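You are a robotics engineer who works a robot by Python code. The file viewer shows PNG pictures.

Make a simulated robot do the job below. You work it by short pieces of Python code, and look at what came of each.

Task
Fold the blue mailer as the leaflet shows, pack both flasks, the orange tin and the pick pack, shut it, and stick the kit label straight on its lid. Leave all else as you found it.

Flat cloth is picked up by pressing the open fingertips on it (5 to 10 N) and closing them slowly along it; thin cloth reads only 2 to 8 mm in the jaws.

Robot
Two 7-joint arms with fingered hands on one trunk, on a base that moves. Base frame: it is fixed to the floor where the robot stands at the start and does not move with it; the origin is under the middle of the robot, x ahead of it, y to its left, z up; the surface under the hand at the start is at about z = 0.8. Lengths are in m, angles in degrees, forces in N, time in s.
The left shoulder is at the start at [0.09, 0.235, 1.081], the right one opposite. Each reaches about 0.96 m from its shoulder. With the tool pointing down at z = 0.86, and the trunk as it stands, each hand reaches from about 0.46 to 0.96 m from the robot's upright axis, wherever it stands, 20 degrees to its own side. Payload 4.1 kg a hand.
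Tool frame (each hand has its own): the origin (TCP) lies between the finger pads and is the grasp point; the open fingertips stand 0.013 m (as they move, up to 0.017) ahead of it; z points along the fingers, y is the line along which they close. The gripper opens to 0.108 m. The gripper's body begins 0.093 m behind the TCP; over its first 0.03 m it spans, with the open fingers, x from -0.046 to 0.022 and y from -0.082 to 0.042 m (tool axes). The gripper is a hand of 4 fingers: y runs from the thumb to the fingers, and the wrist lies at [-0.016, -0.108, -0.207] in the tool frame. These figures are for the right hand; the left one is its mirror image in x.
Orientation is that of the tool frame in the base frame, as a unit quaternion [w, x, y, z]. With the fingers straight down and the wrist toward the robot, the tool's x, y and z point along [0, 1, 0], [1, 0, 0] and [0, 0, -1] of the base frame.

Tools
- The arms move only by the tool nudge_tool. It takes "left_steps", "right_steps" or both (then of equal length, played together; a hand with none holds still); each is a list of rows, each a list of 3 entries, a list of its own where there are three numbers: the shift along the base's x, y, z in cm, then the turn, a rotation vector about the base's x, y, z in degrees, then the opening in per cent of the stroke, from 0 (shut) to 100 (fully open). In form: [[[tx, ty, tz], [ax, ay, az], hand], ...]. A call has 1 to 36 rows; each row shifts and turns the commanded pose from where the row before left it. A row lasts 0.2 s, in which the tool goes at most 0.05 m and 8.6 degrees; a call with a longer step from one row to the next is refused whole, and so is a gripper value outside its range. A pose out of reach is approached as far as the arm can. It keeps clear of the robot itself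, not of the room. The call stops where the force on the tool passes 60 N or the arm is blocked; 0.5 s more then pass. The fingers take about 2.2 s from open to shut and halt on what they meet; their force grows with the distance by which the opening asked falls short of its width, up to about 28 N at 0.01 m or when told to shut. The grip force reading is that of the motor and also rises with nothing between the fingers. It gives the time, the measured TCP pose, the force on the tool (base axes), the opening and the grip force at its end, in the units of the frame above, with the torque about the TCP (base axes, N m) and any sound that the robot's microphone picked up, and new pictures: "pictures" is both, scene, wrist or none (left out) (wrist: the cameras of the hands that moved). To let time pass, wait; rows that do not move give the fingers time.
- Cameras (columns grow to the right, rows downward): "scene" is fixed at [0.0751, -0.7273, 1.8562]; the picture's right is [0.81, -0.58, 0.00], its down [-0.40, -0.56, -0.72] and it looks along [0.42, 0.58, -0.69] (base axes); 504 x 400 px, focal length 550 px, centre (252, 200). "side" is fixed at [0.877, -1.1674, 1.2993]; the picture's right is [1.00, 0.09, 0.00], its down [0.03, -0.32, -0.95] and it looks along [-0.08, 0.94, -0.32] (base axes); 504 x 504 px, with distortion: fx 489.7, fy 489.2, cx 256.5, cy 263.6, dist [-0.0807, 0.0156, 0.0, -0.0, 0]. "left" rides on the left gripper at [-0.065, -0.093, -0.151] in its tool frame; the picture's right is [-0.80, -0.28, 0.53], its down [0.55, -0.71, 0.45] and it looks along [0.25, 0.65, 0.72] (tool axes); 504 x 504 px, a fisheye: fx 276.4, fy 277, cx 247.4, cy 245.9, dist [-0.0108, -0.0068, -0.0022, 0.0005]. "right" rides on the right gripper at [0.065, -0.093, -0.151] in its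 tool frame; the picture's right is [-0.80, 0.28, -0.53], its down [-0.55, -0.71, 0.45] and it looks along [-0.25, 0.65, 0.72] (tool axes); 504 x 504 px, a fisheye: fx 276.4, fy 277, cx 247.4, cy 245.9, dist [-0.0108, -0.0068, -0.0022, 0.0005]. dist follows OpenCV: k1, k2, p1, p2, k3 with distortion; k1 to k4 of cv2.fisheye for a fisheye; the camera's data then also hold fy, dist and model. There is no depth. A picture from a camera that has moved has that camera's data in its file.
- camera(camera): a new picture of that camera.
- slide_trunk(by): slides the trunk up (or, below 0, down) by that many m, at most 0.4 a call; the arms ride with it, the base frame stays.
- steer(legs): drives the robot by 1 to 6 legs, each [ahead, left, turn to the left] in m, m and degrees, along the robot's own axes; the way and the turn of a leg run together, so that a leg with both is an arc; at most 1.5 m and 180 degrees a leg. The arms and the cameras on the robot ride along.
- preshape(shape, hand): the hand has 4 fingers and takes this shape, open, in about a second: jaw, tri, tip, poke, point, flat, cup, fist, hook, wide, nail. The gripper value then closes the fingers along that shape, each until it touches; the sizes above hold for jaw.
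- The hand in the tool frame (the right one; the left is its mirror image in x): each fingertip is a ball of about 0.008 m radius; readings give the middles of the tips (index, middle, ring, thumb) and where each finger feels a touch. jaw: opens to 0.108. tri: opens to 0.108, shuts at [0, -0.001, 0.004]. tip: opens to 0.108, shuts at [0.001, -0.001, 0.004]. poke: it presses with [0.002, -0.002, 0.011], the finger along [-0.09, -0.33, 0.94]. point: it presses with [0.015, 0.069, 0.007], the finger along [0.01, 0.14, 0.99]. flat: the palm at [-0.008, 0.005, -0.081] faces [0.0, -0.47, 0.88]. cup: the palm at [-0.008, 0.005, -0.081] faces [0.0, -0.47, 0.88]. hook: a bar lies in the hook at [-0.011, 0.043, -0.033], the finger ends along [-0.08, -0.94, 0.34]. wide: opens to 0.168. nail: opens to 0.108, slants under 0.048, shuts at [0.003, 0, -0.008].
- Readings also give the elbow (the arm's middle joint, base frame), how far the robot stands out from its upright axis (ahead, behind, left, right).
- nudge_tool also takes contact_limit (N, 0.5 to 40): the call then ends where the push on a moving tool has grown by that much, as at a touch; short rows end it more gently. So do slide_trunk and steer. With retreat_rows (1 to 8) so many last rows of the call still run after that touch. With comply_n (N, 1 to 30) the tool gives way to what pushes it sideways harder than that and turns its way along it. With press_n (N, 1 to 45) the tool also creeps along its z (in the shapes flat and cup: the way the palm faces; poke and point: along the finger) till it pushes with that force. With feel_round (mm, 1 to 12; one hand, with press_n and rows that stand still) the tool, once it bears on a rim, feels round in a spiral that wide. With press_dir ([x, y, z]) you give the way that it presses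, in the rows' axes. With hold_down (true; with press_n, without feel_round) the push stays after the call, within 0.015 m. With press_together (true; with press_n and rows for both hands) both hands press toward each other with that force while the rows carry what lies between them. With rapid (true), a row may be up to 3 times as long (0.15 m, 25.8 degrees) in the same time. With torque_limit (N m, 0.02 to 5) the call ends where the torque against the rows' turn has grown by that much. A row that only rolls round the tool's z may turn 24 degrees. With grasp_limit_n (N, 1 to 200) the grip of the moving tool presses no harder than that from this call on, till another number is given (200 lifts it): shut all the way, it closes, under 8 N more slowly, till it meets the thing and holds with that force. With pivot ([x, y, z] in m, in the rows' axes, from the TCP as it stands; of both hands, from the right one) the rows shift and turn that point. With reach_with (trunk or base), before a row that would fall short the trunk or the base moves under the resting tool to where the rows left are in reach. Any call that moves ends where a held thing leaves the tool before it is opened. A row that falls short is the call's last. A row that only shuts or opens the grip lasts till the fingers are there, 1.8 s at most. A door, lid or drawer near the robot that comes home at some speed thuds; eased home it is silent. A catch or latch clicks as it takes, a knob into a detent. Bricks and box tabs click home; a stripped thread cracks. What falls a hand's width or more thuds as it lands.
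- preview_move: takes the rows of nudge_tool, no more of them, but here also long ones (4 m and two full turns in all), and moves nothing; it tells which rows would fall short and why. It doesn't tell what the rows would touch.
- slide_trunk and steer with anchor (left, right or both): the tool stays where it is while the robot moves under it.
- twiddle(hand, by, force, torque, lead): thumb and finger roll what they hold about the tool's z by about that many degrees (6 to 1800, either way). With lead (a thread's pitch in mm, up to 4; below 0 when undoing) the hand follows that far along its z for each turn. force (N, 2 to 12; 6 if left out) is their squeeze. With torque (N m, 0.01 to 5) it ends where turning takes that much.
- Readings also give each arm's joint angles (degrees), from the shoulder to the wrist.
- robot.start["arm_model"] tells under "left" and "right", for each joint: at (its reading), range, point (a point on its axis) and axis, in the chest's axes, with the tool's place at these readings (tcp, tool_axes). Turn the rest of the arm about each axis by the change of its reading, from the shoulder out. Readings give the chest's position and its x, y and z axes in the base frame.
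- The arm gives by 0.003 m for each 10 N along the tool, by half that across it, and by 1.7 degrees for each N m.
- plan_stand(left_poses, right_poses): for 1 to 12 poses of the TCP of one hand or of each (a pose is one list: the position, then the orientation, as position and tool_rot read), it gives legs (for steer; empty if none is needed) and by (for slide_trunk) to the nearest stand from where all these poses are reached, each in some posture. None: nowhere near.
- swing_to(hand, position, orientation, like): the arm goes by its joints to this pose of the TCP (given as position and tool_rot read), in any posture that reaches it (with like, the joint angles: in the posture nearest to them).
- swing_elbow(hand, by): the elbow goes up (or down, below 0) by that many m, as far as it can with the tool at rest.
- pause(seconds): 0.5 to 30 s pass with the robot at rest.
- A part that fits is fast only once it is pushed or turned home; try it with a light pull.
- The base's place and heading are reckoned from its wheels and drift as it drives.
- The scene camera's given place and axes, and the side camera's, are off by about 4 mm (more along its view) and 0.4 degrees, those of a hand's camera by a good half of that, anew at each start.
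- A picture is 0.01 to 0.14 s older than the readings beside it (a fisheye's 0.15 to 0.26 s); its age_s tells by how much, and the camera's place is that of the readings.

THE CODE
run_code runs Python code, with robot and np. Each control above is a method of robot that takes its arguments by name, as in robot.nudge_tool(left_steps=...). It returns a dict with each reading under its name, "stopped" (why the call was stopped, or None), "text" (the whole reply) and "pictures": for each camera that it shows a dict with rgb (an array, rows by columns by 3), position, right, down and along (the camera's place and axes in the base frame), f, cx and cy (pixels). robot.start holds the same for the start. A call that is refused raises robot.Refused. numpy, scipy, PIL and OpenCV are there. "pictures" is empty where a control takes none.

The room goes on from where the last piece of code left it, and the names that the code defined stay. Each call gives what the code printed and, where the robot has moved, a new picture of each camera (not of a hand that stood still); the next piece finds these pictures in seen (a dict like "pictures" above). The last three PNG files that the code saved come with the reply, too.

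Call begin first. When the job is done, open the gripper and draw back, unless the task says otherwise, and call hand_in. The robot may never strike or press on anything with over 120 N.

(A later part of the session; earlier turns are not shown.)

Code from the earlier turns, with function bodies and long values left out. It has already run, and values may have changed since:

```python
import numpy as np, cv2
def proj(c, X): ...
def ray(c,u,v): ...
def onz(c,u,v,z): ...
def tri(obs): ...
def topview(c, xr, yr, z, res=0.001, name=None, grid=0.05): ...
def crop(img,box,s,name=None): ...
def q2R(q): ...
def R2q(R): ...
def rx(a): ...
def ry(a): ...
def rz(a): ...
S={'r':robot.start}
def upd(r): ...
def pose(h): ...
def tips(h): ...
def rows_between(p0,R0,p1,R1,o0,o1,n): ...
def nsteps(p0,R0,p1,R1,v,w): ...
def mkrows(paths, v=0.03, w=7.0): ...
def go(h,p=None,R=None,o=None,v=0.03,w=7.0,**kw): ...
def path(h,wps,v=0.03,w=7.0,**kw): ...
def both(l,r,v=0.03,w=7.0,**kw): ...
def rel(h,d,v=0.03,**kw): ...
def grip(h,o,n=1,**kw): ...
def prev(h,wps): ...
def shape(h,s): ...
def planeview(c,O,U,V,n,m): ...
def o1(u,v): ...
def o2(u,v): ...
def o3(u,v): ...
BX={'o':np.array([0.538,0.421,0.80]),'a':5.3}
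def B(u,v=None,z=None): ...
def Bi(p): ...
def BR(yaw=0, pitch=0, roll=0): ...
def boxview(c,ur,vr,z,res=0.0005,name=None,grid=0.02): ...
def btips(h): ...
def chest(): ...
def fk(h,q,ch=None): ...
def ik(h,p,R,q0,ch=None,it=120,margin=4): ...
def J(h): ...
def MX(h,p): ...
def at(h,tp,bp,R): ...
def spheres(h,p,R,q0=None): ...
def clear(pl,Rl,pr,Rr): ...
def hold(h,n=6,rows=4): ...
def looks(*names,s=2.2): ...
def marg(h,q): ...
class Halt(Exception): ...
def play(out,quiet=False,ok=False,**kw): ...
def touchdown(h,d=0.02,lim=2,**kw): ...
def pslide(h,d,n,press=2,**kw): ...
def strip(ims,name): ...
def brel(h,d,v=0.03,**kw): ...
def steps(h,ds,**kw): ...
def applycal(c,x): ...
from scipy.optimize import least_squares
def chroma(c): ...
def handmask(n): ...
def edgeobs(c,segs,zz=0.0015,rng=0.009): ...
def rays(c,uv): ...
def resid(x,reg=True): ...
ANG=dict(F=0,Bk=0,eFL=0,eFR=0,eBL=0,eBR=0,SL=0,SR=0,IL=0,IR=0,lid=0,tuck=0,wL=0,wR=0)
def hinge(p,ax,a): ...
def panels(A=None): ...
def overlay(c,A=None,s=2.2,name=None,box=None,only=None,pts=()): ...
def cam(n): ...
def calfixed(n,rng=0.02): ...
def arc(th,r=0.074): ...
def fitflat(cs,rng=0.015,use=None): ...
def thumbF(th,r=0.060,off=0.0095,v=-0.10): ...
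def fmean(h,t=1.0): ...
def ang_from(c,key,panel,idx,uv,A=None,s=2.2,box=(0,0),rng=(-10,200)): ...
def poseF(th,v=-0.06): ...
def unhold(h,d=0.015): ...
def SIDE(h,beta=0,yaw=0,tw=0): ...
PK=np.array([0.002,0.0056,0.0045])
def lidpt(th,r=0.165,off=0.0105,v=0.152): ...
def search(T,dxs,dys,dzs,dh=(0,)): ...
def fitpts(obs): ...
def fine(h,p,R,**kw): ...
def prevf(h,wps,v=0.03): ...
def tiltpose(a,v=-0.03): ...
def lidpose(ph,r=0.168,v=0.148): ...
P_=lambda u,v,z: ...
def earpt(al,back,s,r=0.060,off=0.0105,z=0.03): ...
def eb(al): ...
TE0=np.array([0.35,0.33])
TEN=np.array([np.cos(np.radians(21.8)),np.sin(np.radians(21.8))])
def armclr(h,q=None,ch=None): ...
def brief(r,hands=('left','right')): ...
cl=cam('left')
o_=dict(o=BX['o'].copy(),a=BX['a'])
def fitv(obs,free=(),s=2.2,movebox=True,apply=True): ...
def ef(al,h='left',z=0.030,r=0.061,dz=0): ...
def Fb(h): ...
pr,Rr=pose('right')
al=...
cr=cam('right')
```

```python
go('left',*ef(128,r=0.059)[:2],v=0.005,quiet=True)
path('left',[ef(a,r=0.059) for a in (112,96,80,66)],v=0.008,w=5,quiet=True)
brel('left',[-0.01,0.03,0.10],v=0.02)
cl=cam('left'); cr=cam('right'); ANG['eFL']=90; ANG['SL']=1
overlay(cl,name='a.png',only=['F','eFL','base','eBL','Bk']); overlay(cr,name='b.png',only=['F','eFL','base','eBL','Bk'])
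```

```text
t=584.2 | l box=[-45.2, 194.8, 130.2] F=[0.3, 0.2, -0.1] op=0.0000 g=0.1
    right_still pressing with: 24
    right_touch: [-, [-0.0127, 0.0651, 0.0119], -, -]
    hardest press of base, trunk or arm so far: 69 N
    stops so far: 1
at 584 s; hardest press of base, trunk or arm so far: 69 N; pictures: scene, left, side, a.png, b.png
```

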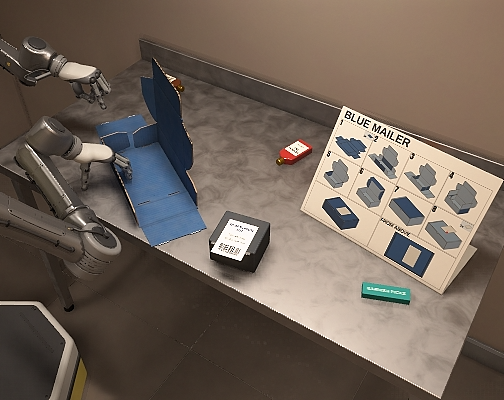

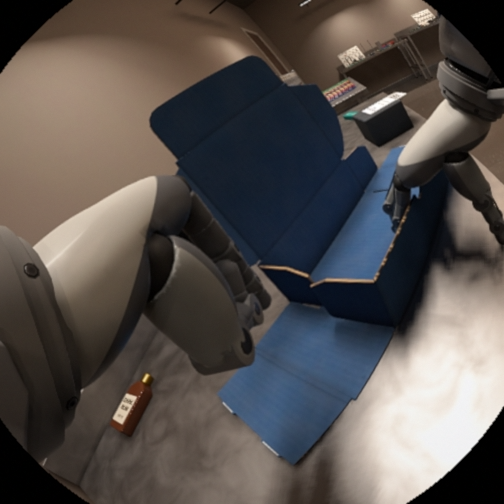

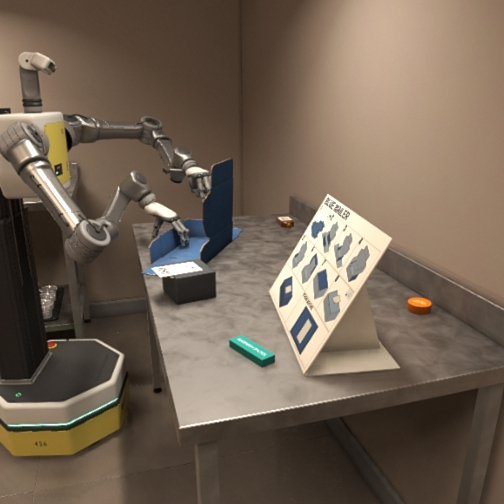

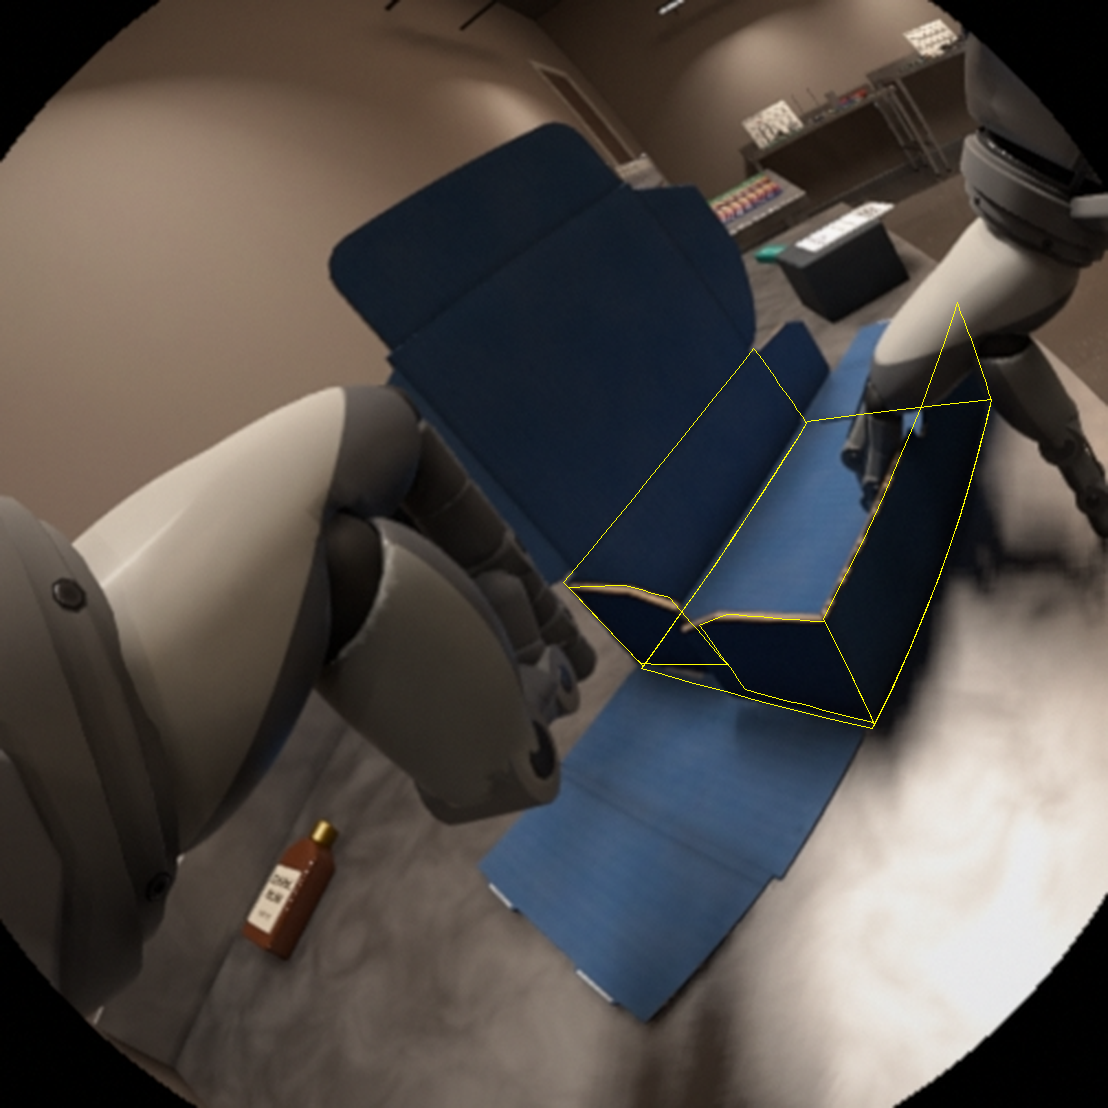

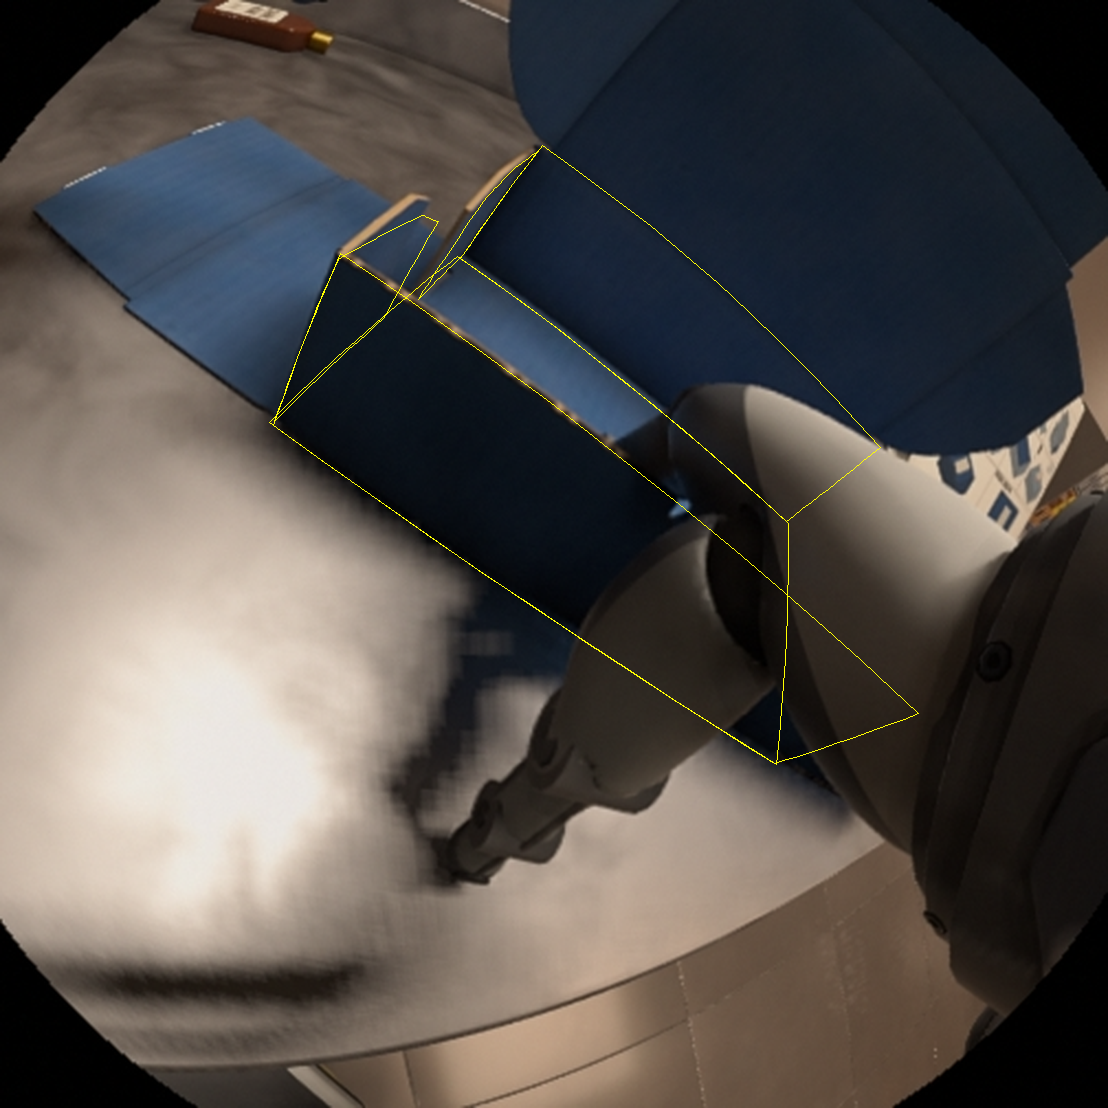

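```python
def ef2(al,h='left',z=0.030,r=0.059,dz=0):
    s=1 if h=='left' else -1
    R=BR(-s*65,32,0)
    return (at(h,PK,earpt(al,0,s,r=r,z=z+dz),R),R,None)
clear(*ef2(130)[:2],pr,Rr)
path('left',[ef2(62,dz=0.06),ef2(62)],v=0.015,quiet=True)
for al in (80,95,108,120,129):
    go('left',*ef2(al)[:2],v=0.005,quiet=True); print(al,btips('left')[0],np.round(Fb('left'),1),S['r']['left_touch'])
    if np.linalg.norm(Fb('left'))>4: break
cr=cam('right'); overlay(cr,dict(eFL=al),name='a.png',only=['F','eFL','base','eBL'])
brel('left',[0.006,0.02,0],v=0.006,quiet=True); brel('left',[0,0.05,0.003],v=0.01,quiet=True)
brel('left',[-0.01,0.03,0.10],v=0.02)
cr=cam('right'); overlay(cr,name='b.png',only=['F','eFL','base','eBL','Bk'])
```

```text
gap 0.065 (np.int64(6), np.int64(6)) ik err 0.0000 0.0000 [ 61.  40. -87.  81.  -8.  24.  71.] [  34.   32.  -62.  128.    7. -111.   90.]
80 [-27.9 147.4  29.4] [ 0.  -0.2  0. ] [[-0.0138, 0.0199, -0.0374], None, None, None]
95 [-24.6 132.3  24.7] [-0.4  0.   0.5] [[-0.0138, 0.0199, -0.0374], None, None, None]
108 [-24.7 119.   29. ] [ 0.5  0.9 -0.8] [[-0.006, 0.0075, 0.0048], None, None, None]
120 [-26.6 108.4  27.1] [ 0.   0.5 -0.5] [[-0.0075, 0.0055, 0.0061], None, None, None]
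129 [-30.1  96.2  30.3] [ 0.7  1.4 -0.1] [[-0.0067, 0.0133, -0.0168], None, None, None]
t=596.6 | l box=[-36.4, 201.4, 137.6] F=[0.2, -0.3, -0.5] op=0.0000 g=0.1
    right_still pressing with: 24
    right_touch: [-, [-0.0123, 0.0645, 0.012], -, -]
    hardest press of base, trunk or arm so far: 69 N
    stops so far: 1
at 597 s; hardest press of base, trunk or arm so far: 69 N; pictures: scene, left, side, a.png, b.png
```

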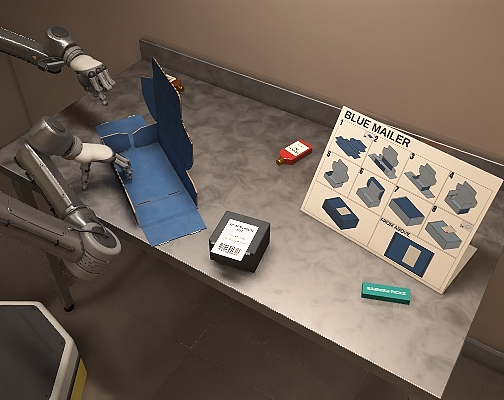

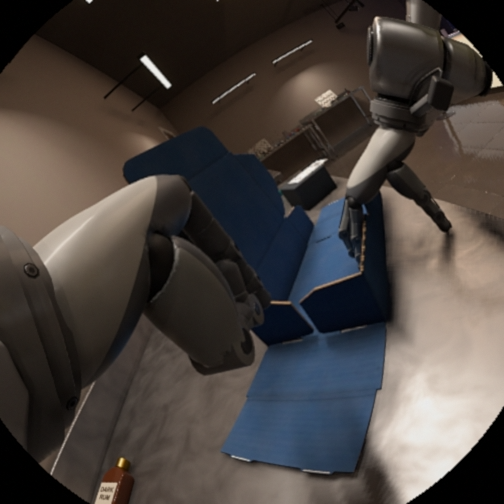

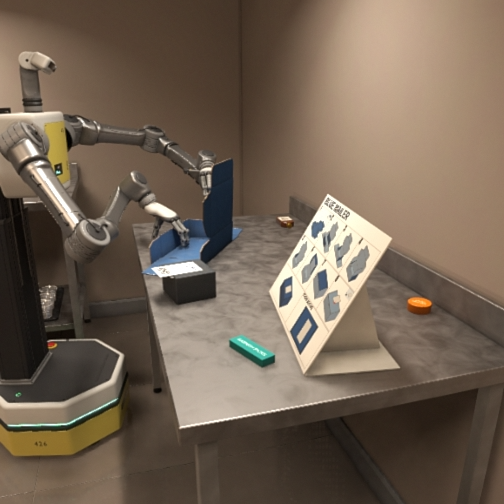

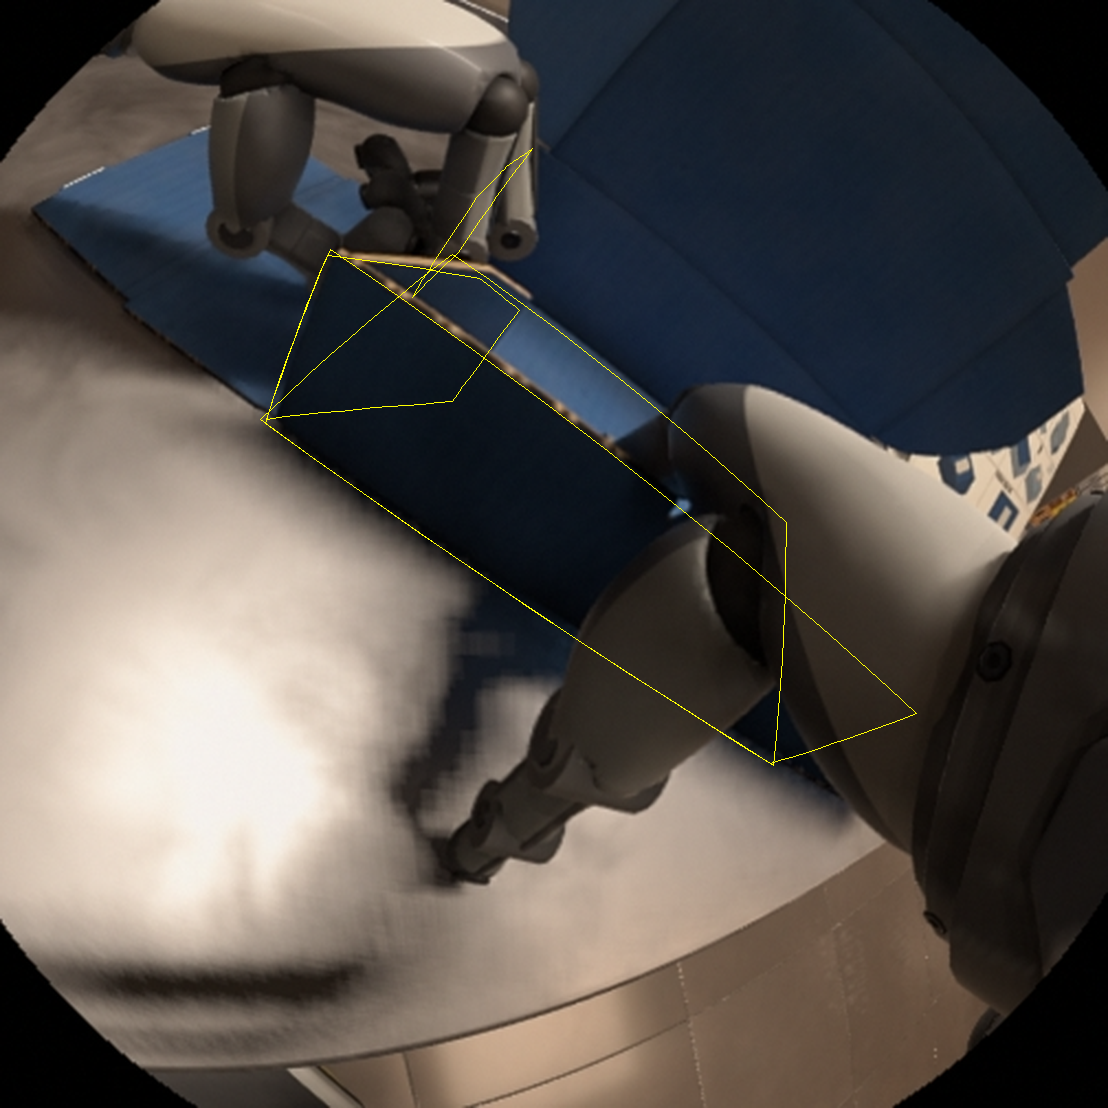

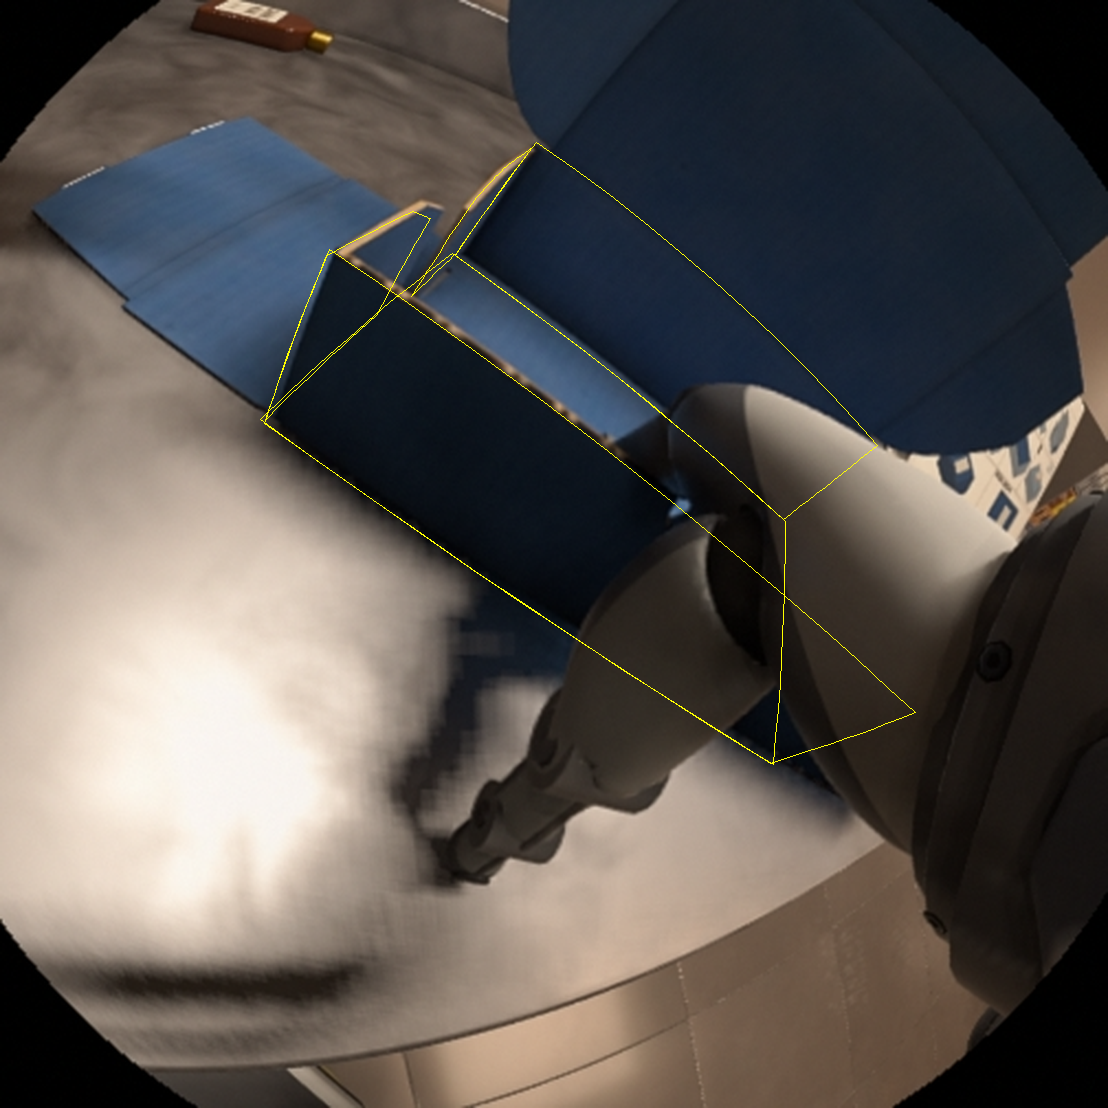

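```python
ANG['eFL']=87; ANG['eBL']=92
cd=cam('side'); cs=cam('scene')
crop(cd,(0,150,250,504),3,'a.png')
cl=cam('left')
topview(cr,(0.1,0.9),(-0.1,1.0),0.8,0.001,'b.png',0.1)
print(np.round(onz(cd,85,322,0),2),np.round(onz(cd,157,392,0),2))
# table edge from right cam
for uv in [(20,1066),(200,1063),(400,1036),(600,985),(800,897)]:
    p=onz(cr,uv[0]/2.2,uv[1]/2.2,0.8); print(np.round(p,3),round((p[:2]-TE0)@TEN,4))
```

```text
[-0.41  1.44  0.  ] [0.25 0.74 0.  ]
[0.263 0.566 0.8  ] 0.0069
[0.288 0.52  0.8  ] 0.0131
[0.31 0.47 0.8 ] 0.0151
[0.334 0.406 0.8  ] 0.0134
[0.374 0.299 0.8  ] 0.0107
at 597 s; hardest press of base, trunk or arm so far: 69 N; pictures: a.png, b.png
```

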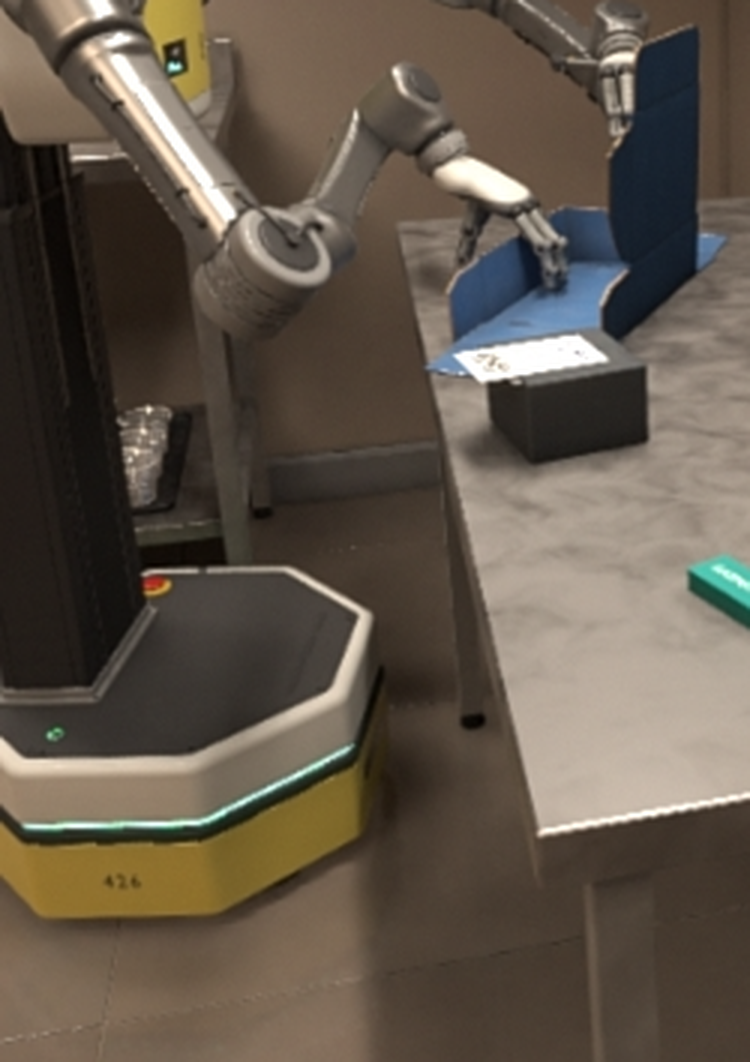

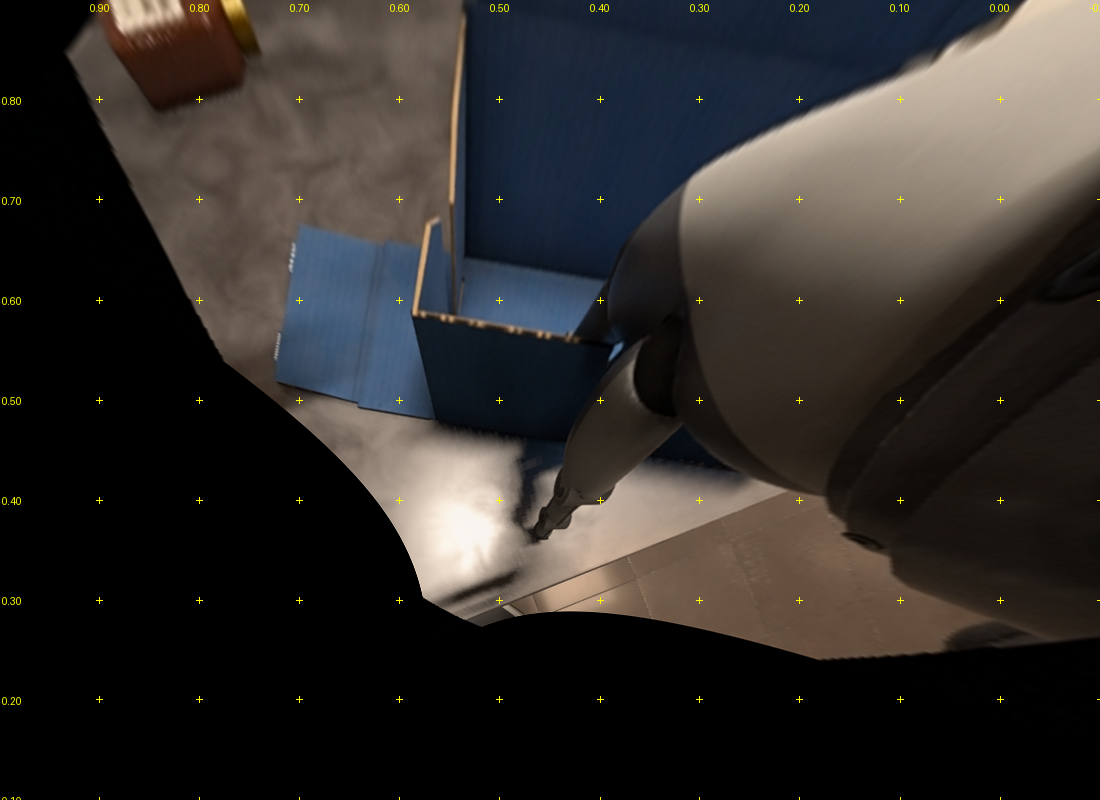

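```python
TE0=np.array([0.35,0.33])+0.012*TEN; TES=np.array([-TEN[1],TEN[0]])
def TC(p): p=np.asarray(p); return np.array([(p[:2]-TE0)@TEN,(p[:2]-TE0)@TES])
def TW(d,s,z=0.8): return np.r_[TE0+d*TEN+s*TES,z]
d0=TC(onz(cd,87,321,0))[0]; print('rear leg',TC(onz(cd,87,321,0)))
for uv in [(80,336),(72,255),(62,202),(76,165)]:
    r_=ray(cd,*uv); p=np.array(cd['position']); t=(d0-TC(p)[0])/(r_[:2]@TEN); q=p+t*r_; print(uv,np.round(TC(q),2),round(q[2],2))
print('robot',TC(S['r']['robot x, y, heading']),'box',TC(BX['o']),'elbows',TC(S['r']['left_elbow']))
for uv in [(133,224),(157,391),(179,428)]: print(TC(onz(cd,*uv,0.8 if uv[1]!=391 else 0)))
crop(cd,(0,140,140,350),6,'a.png')
```

```text
rear leg [-0.29230641  1.31879932]
(80, 336) [-0.29  0.75] 0.17
(72, 255) [-0.29  0.88] 0.56
(62, 202) [-0.29  0.7 ] 0.86
(76, 165) [-0.29  1.93] 0.88
robot [-0.36427176  0.31322223] box [0.19747081 0.02576267] elbows [0.1221296  0.67948111]
[0.00145983 0.45217273]
[0.04579621 0.42681295]
[-0.00605065 -0.93583781]
at 597 s; hardest press of base, trunk or arm so far: 69 N; pictures: a.png
```

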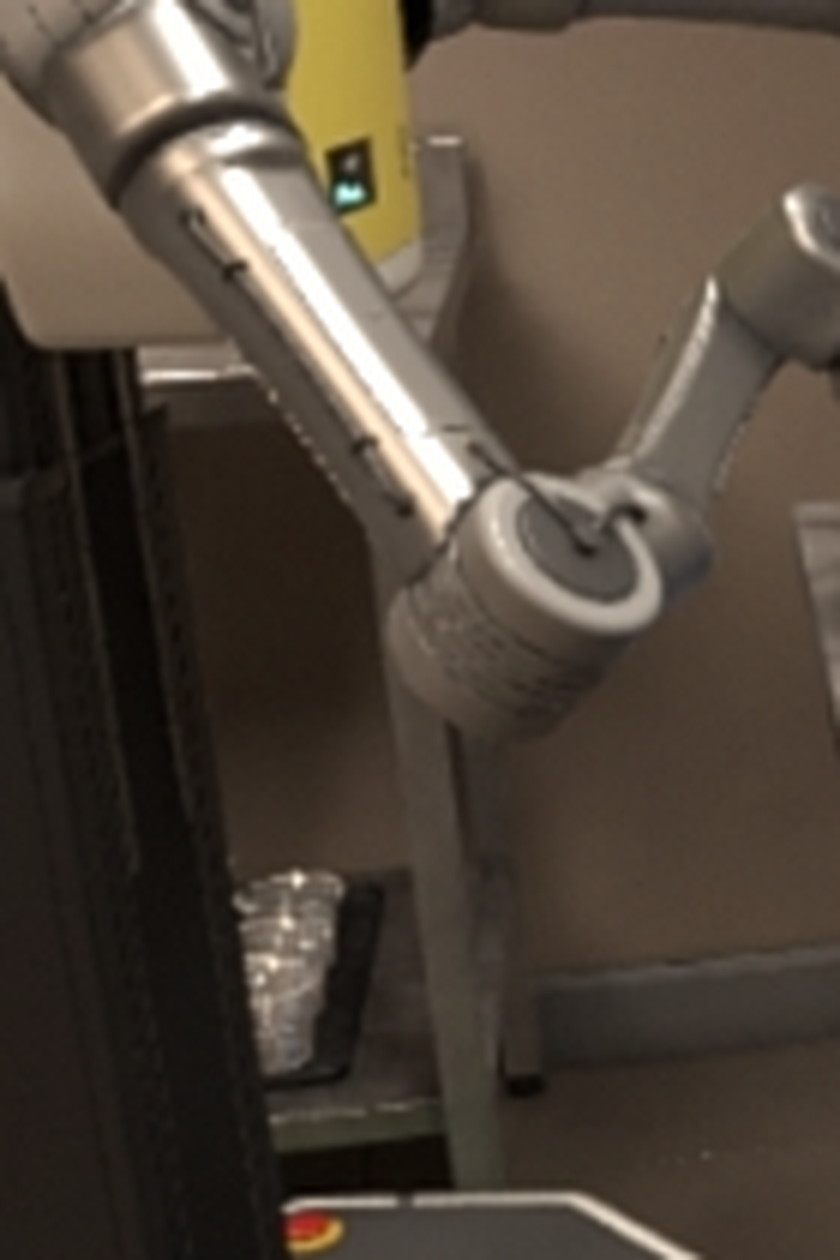

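```python
def armclr(h,q=None,ch=None):
    pts=fk(h,J(h) if q is None else q,ch)[2]
    P_=np.vstack([np.linspace(pts[2],pts[3],6),np.linspace(pts[3],pts[5],12)])
    d=(P_[:,:2]-TE0)@TEN; s=(P_[:,:2]-TE0)@TES; z=P_[:,2]
    a=np.linalg.norm(np.maximum(0,np.c_[-d,s-0.45,z-0.8]),axis=1)
    b=np.linalg.norm(np.maximum(0,np.c_[d+0.27,0.68-s,z-0.9]),axis=1)
    return min(a.min(),b.min())-0.055
go('left',B(-0.05,0.40,0.20),BR(0,20,0),v=0.03,quiet=True); print(armclr('left'),TC(S['r']['left_elbow']))
unhold('right',0.012)
Rp=BR(0,6,0)
path('right',[(B(-0.10,0.012,0.04),BR(0,3,0),None),(B(-0.0815,0.012,0.042),Rp,60)],v=0.008)
fine('right',B(-0.0815,0.012,0.042),Rp,quiet=True)
tg_o=TW(0.135,0.15); tg_a=21.8
def carry(h,o1,a1,n=6,o0=None,a0=None):
    p,R=pose(h); o0=BX['o']; a0=BX['a']; q=Bi(p); out=[]
    for t in np.linspace(0,1,n+1)[1:]:
        a=a0+(a1-a0)*t; o=o0+(o1-o0)*t; out.append((o+rz(a)@q,rz(a-a0)@R,None))
    return out
wp=carry('right',tg_o,tg_a); prevf('right',wp)
clear(*pose('left'),*wp[-1][:2])
```

```text
0.30394837311054707 [0.05958552 0.75630173]
t=603.2 | r box=[-80.4, 9.7, 38.7] F=[-0.6, -0.0, 0.4] op=0.0649 g=0.1
    hardest press of base, trunk or arm so far: 69 N
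    stops so far: 1
6 every row is in reach
gap 0.280 (np.int64(4), np.int64(3)) ik err 0.0001 0.0002 [  94.   75. -115.  114.   10.  -27.  103.] [  23.   25.  -60.  140.   -4. -103.   58.]
at 604 s; hardest press of base, trunk or arm so far: 69 N; pictures: scene, right, left, side
```

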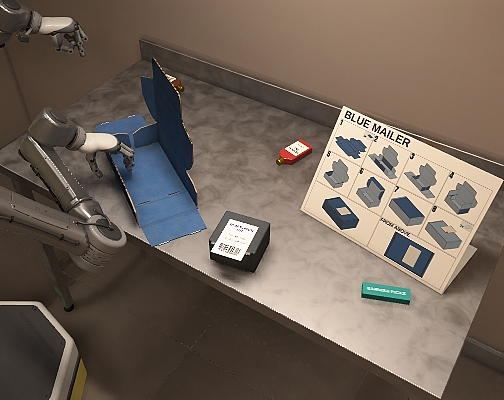

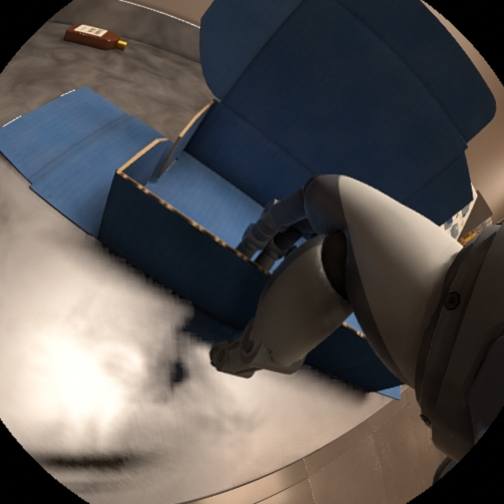

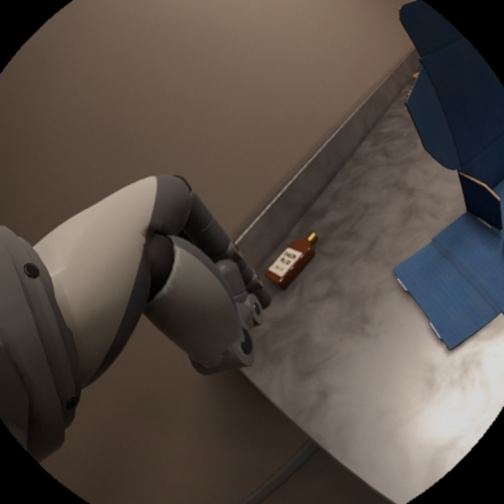

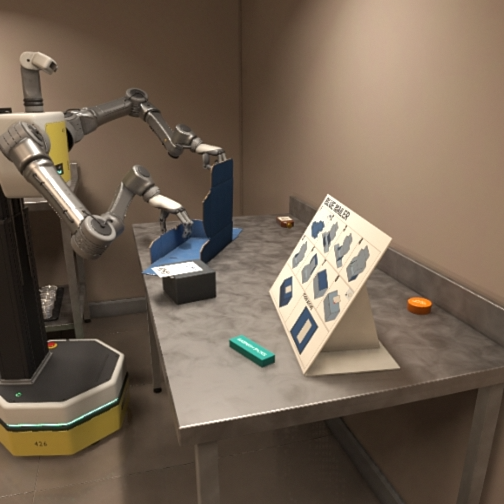

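```python
grip('right',14,2,quiet=True); grip('right',0,2,grasp_limit_n=18)
wp=carry('right',tg_o,tg_a)
q,e=ik('right',*wp[-1][:2],J('right')); print('end clr',armclr('right',q))
for k in range(0,6,2):
    path('right',wp[k:k+2],v=0.008,w=2,quiet=True); print(round(armclr('right'),3),np.round(Fb('right'),1))
    if armclr('right')<0.02: break
BX['o']=tg_o.copy(); BX['a']=tg_a
cr=cam('right'); overlay(cr,name='b.png')
```

```text
t=607.2 | r box=[-81.7, 13.5, 42.7] F=[-0.0, 0.6, 0.1] op=0.0000 g=17.7
    left_mean force: [0.07, -0.06, -0.18]
    right_mean force: [0.26, -0.08, 0.34]
    right_touch: [[0.0085, 0.0022, 0.0037], [-0.0103, 0.0017, 0.0036], [-0.0284, 0.0008, -0.0011], [0.0012, -0.0022, 0.0047]]
    hardest press of base, trunk or arm so far: 69 N
    stops so far: 1
end clr 0.14507194817748834
0.132 [-1.1 -0.4  0.5]
0.138 [-0.9 -0.7  0.2]
0.141 [0.3 0.1 1.7]
at 612 s; hardest press of base, trunk or arm so far: 69 N; pictures: scene, right, side, b.png
```

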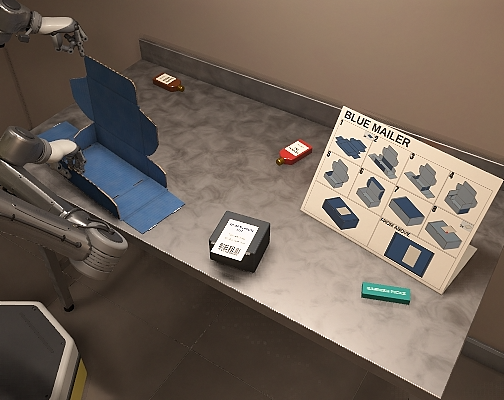

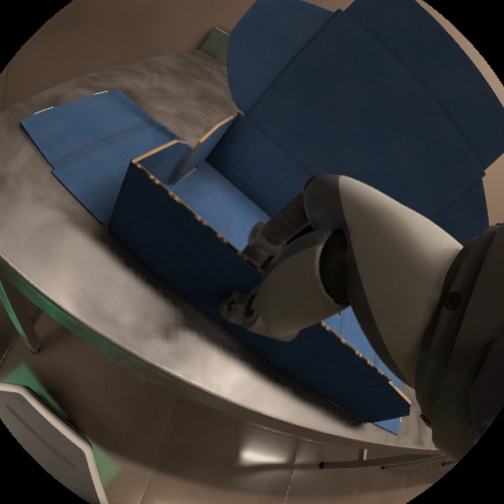

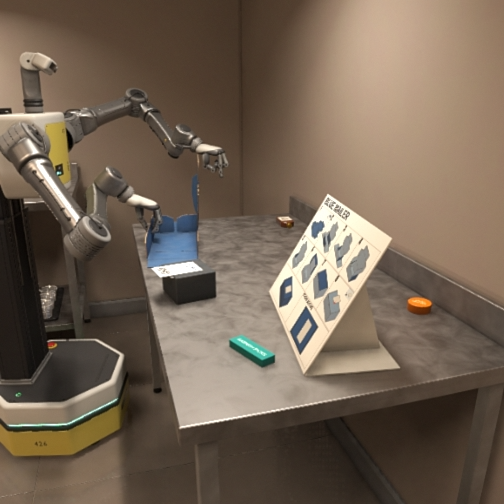

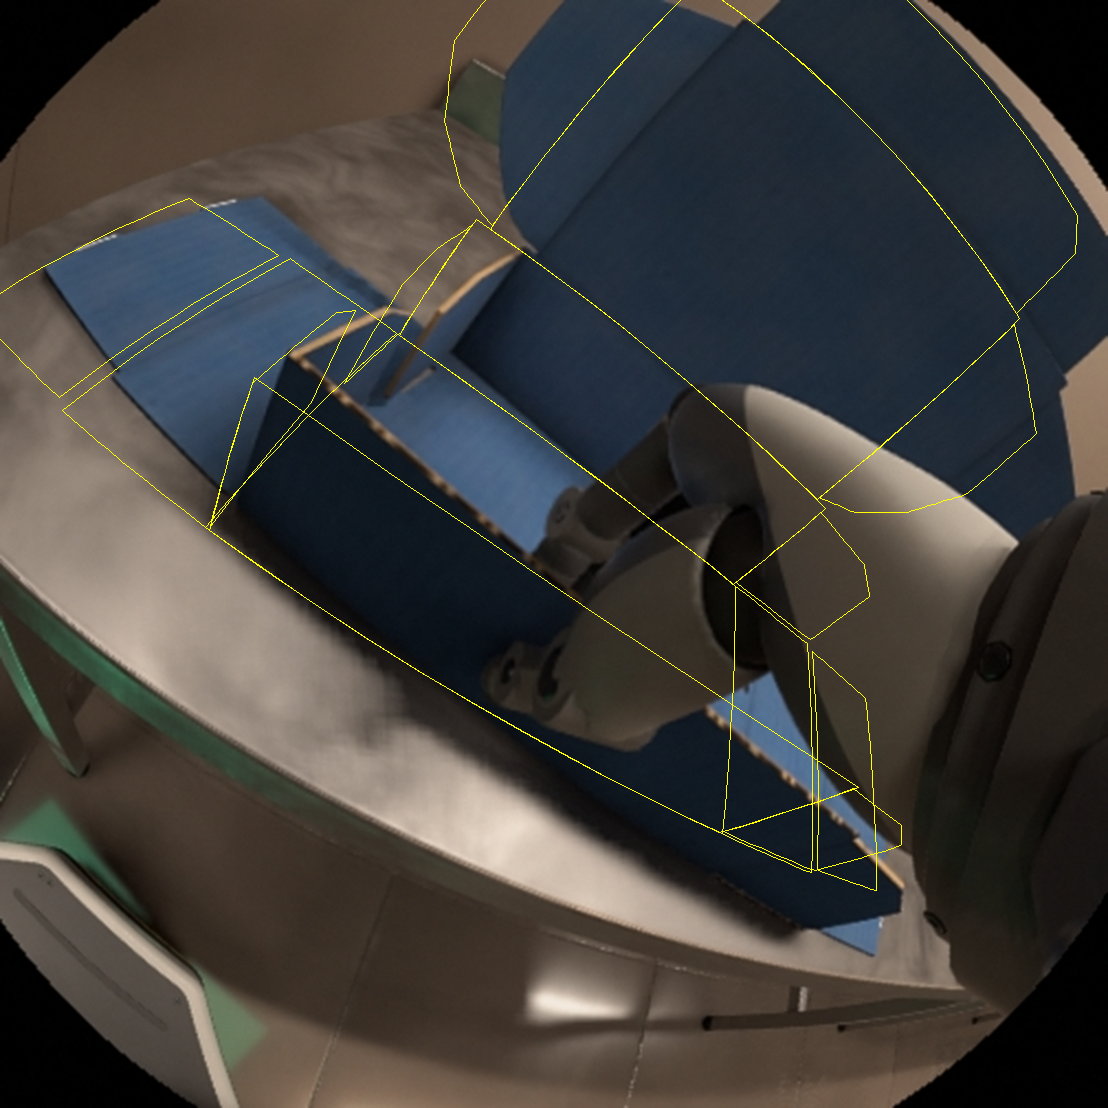

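```python
fitv([(cr,45,270,'IL',1),(cr,264,197,'IL',2),(cr,873,955,'IR',1),(cr,293,353,'F',1),(cr,527,250,'Bk',1),(cr,1063,380,'lid',2)],free=('F','Bk','lid'))
print(TC(BX['o']))
wp=carry('right',tg_o,tg_a,n=2); path('right',wp,v=0.006,w=1.5)
BX['o']=tg_o.copy(); BX['a']=tg_a
cr=cam('right'); overlay(cr,name='b.png')
```

```text
res [[3, 2], [0, 5], [0, 1], [0, 0], [-1, -3], [1, -2]]
move [  3. -13.  -9.] {'F': np.float64(88.2), 'Bk': np.float64(89.6), 'lid': np.float64(-5.9)}
{'o': array([0.43381314, 0.51090301, 0.8       ]), 'a': np.float64(12.818353910958713)}
[0.13300087 0.13684038]
t=614.1 | r box=[-85.6, 15.0, 41.5] F=[0.7, -0.8, 2.7] op=0.0000 g=17.9
    right_touch: [[0.0095, 0.0042, 0.004], [-0.0078, -0.001, 0.0025], -, [-0.0003, -0.0018, 0.0042]]
    hardest press of base, trunk or arm so far: 69 N
    stops so far: 1
at 614 s; hardest press of base, trunk or arm so far: 69 N; pictures: scene, right, side, b.png
```

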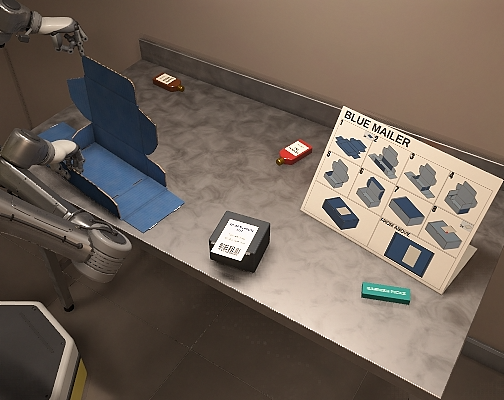

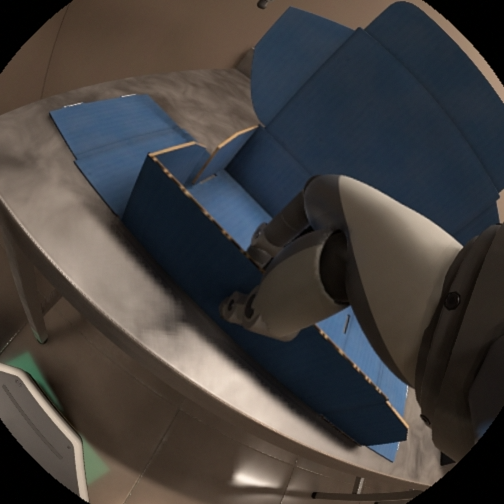

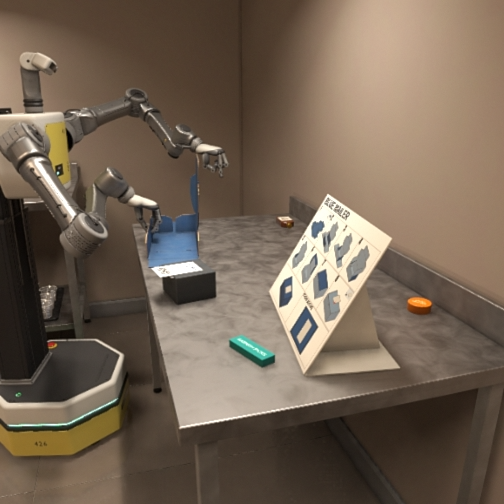

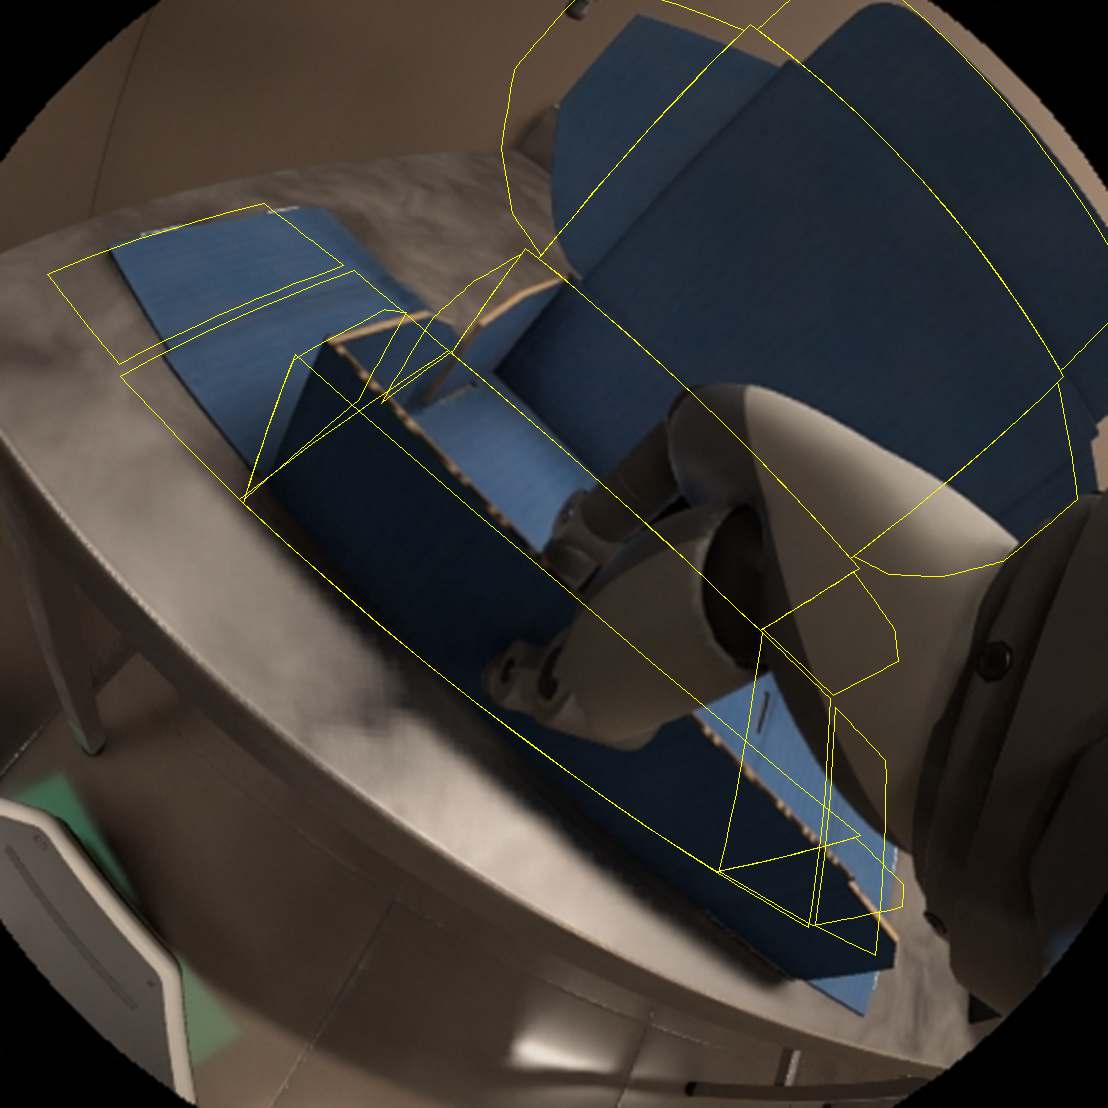

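```python
rel('right',[0,0,0.0025],v=0.001); grip('right',0,3)
cr=cam('right'); overlay(cr,name='b.png')
```

```text
t=615.2 | r box=[-84.4, 13.3, 43.8] F=[-0.1, 0.5, 0.0] op=0.0000 g=17.5
    right_touch: [[0.0102, 0.0026, 0.0048], [-0.0085, -0.0008, 0.0038], [-0.0258, -0.0027, -0.0014], [-0.0002, -0.0027, 0.0038]]
    hardest press of base, trunk or arm so far: 69 N
    stops so far: 1
t=616.3 | r box=[-84.3, 13.3, 43.8] F=[0.4, 0.1, 0.4] op=0.0000 g=18.1
    left_mean force: [0.14, 0.16, 0.06]
    right_mean force: [0.0, -0.13, 0.17]
    right_touch: [[0.0114, 0.0019, 0.004], [-0.0092, -0.0011, 0.0038], [-0.026, -0.0035, -0.0015], [-0.0001, -0.0024, 0.0048]]
    hardest press of base, trunk or arm so far: 69 N
    stops so far: 1
at 616 s; hardest press of base, trunk or arm so far: 69 N; pictures: scene, side, b.png
```

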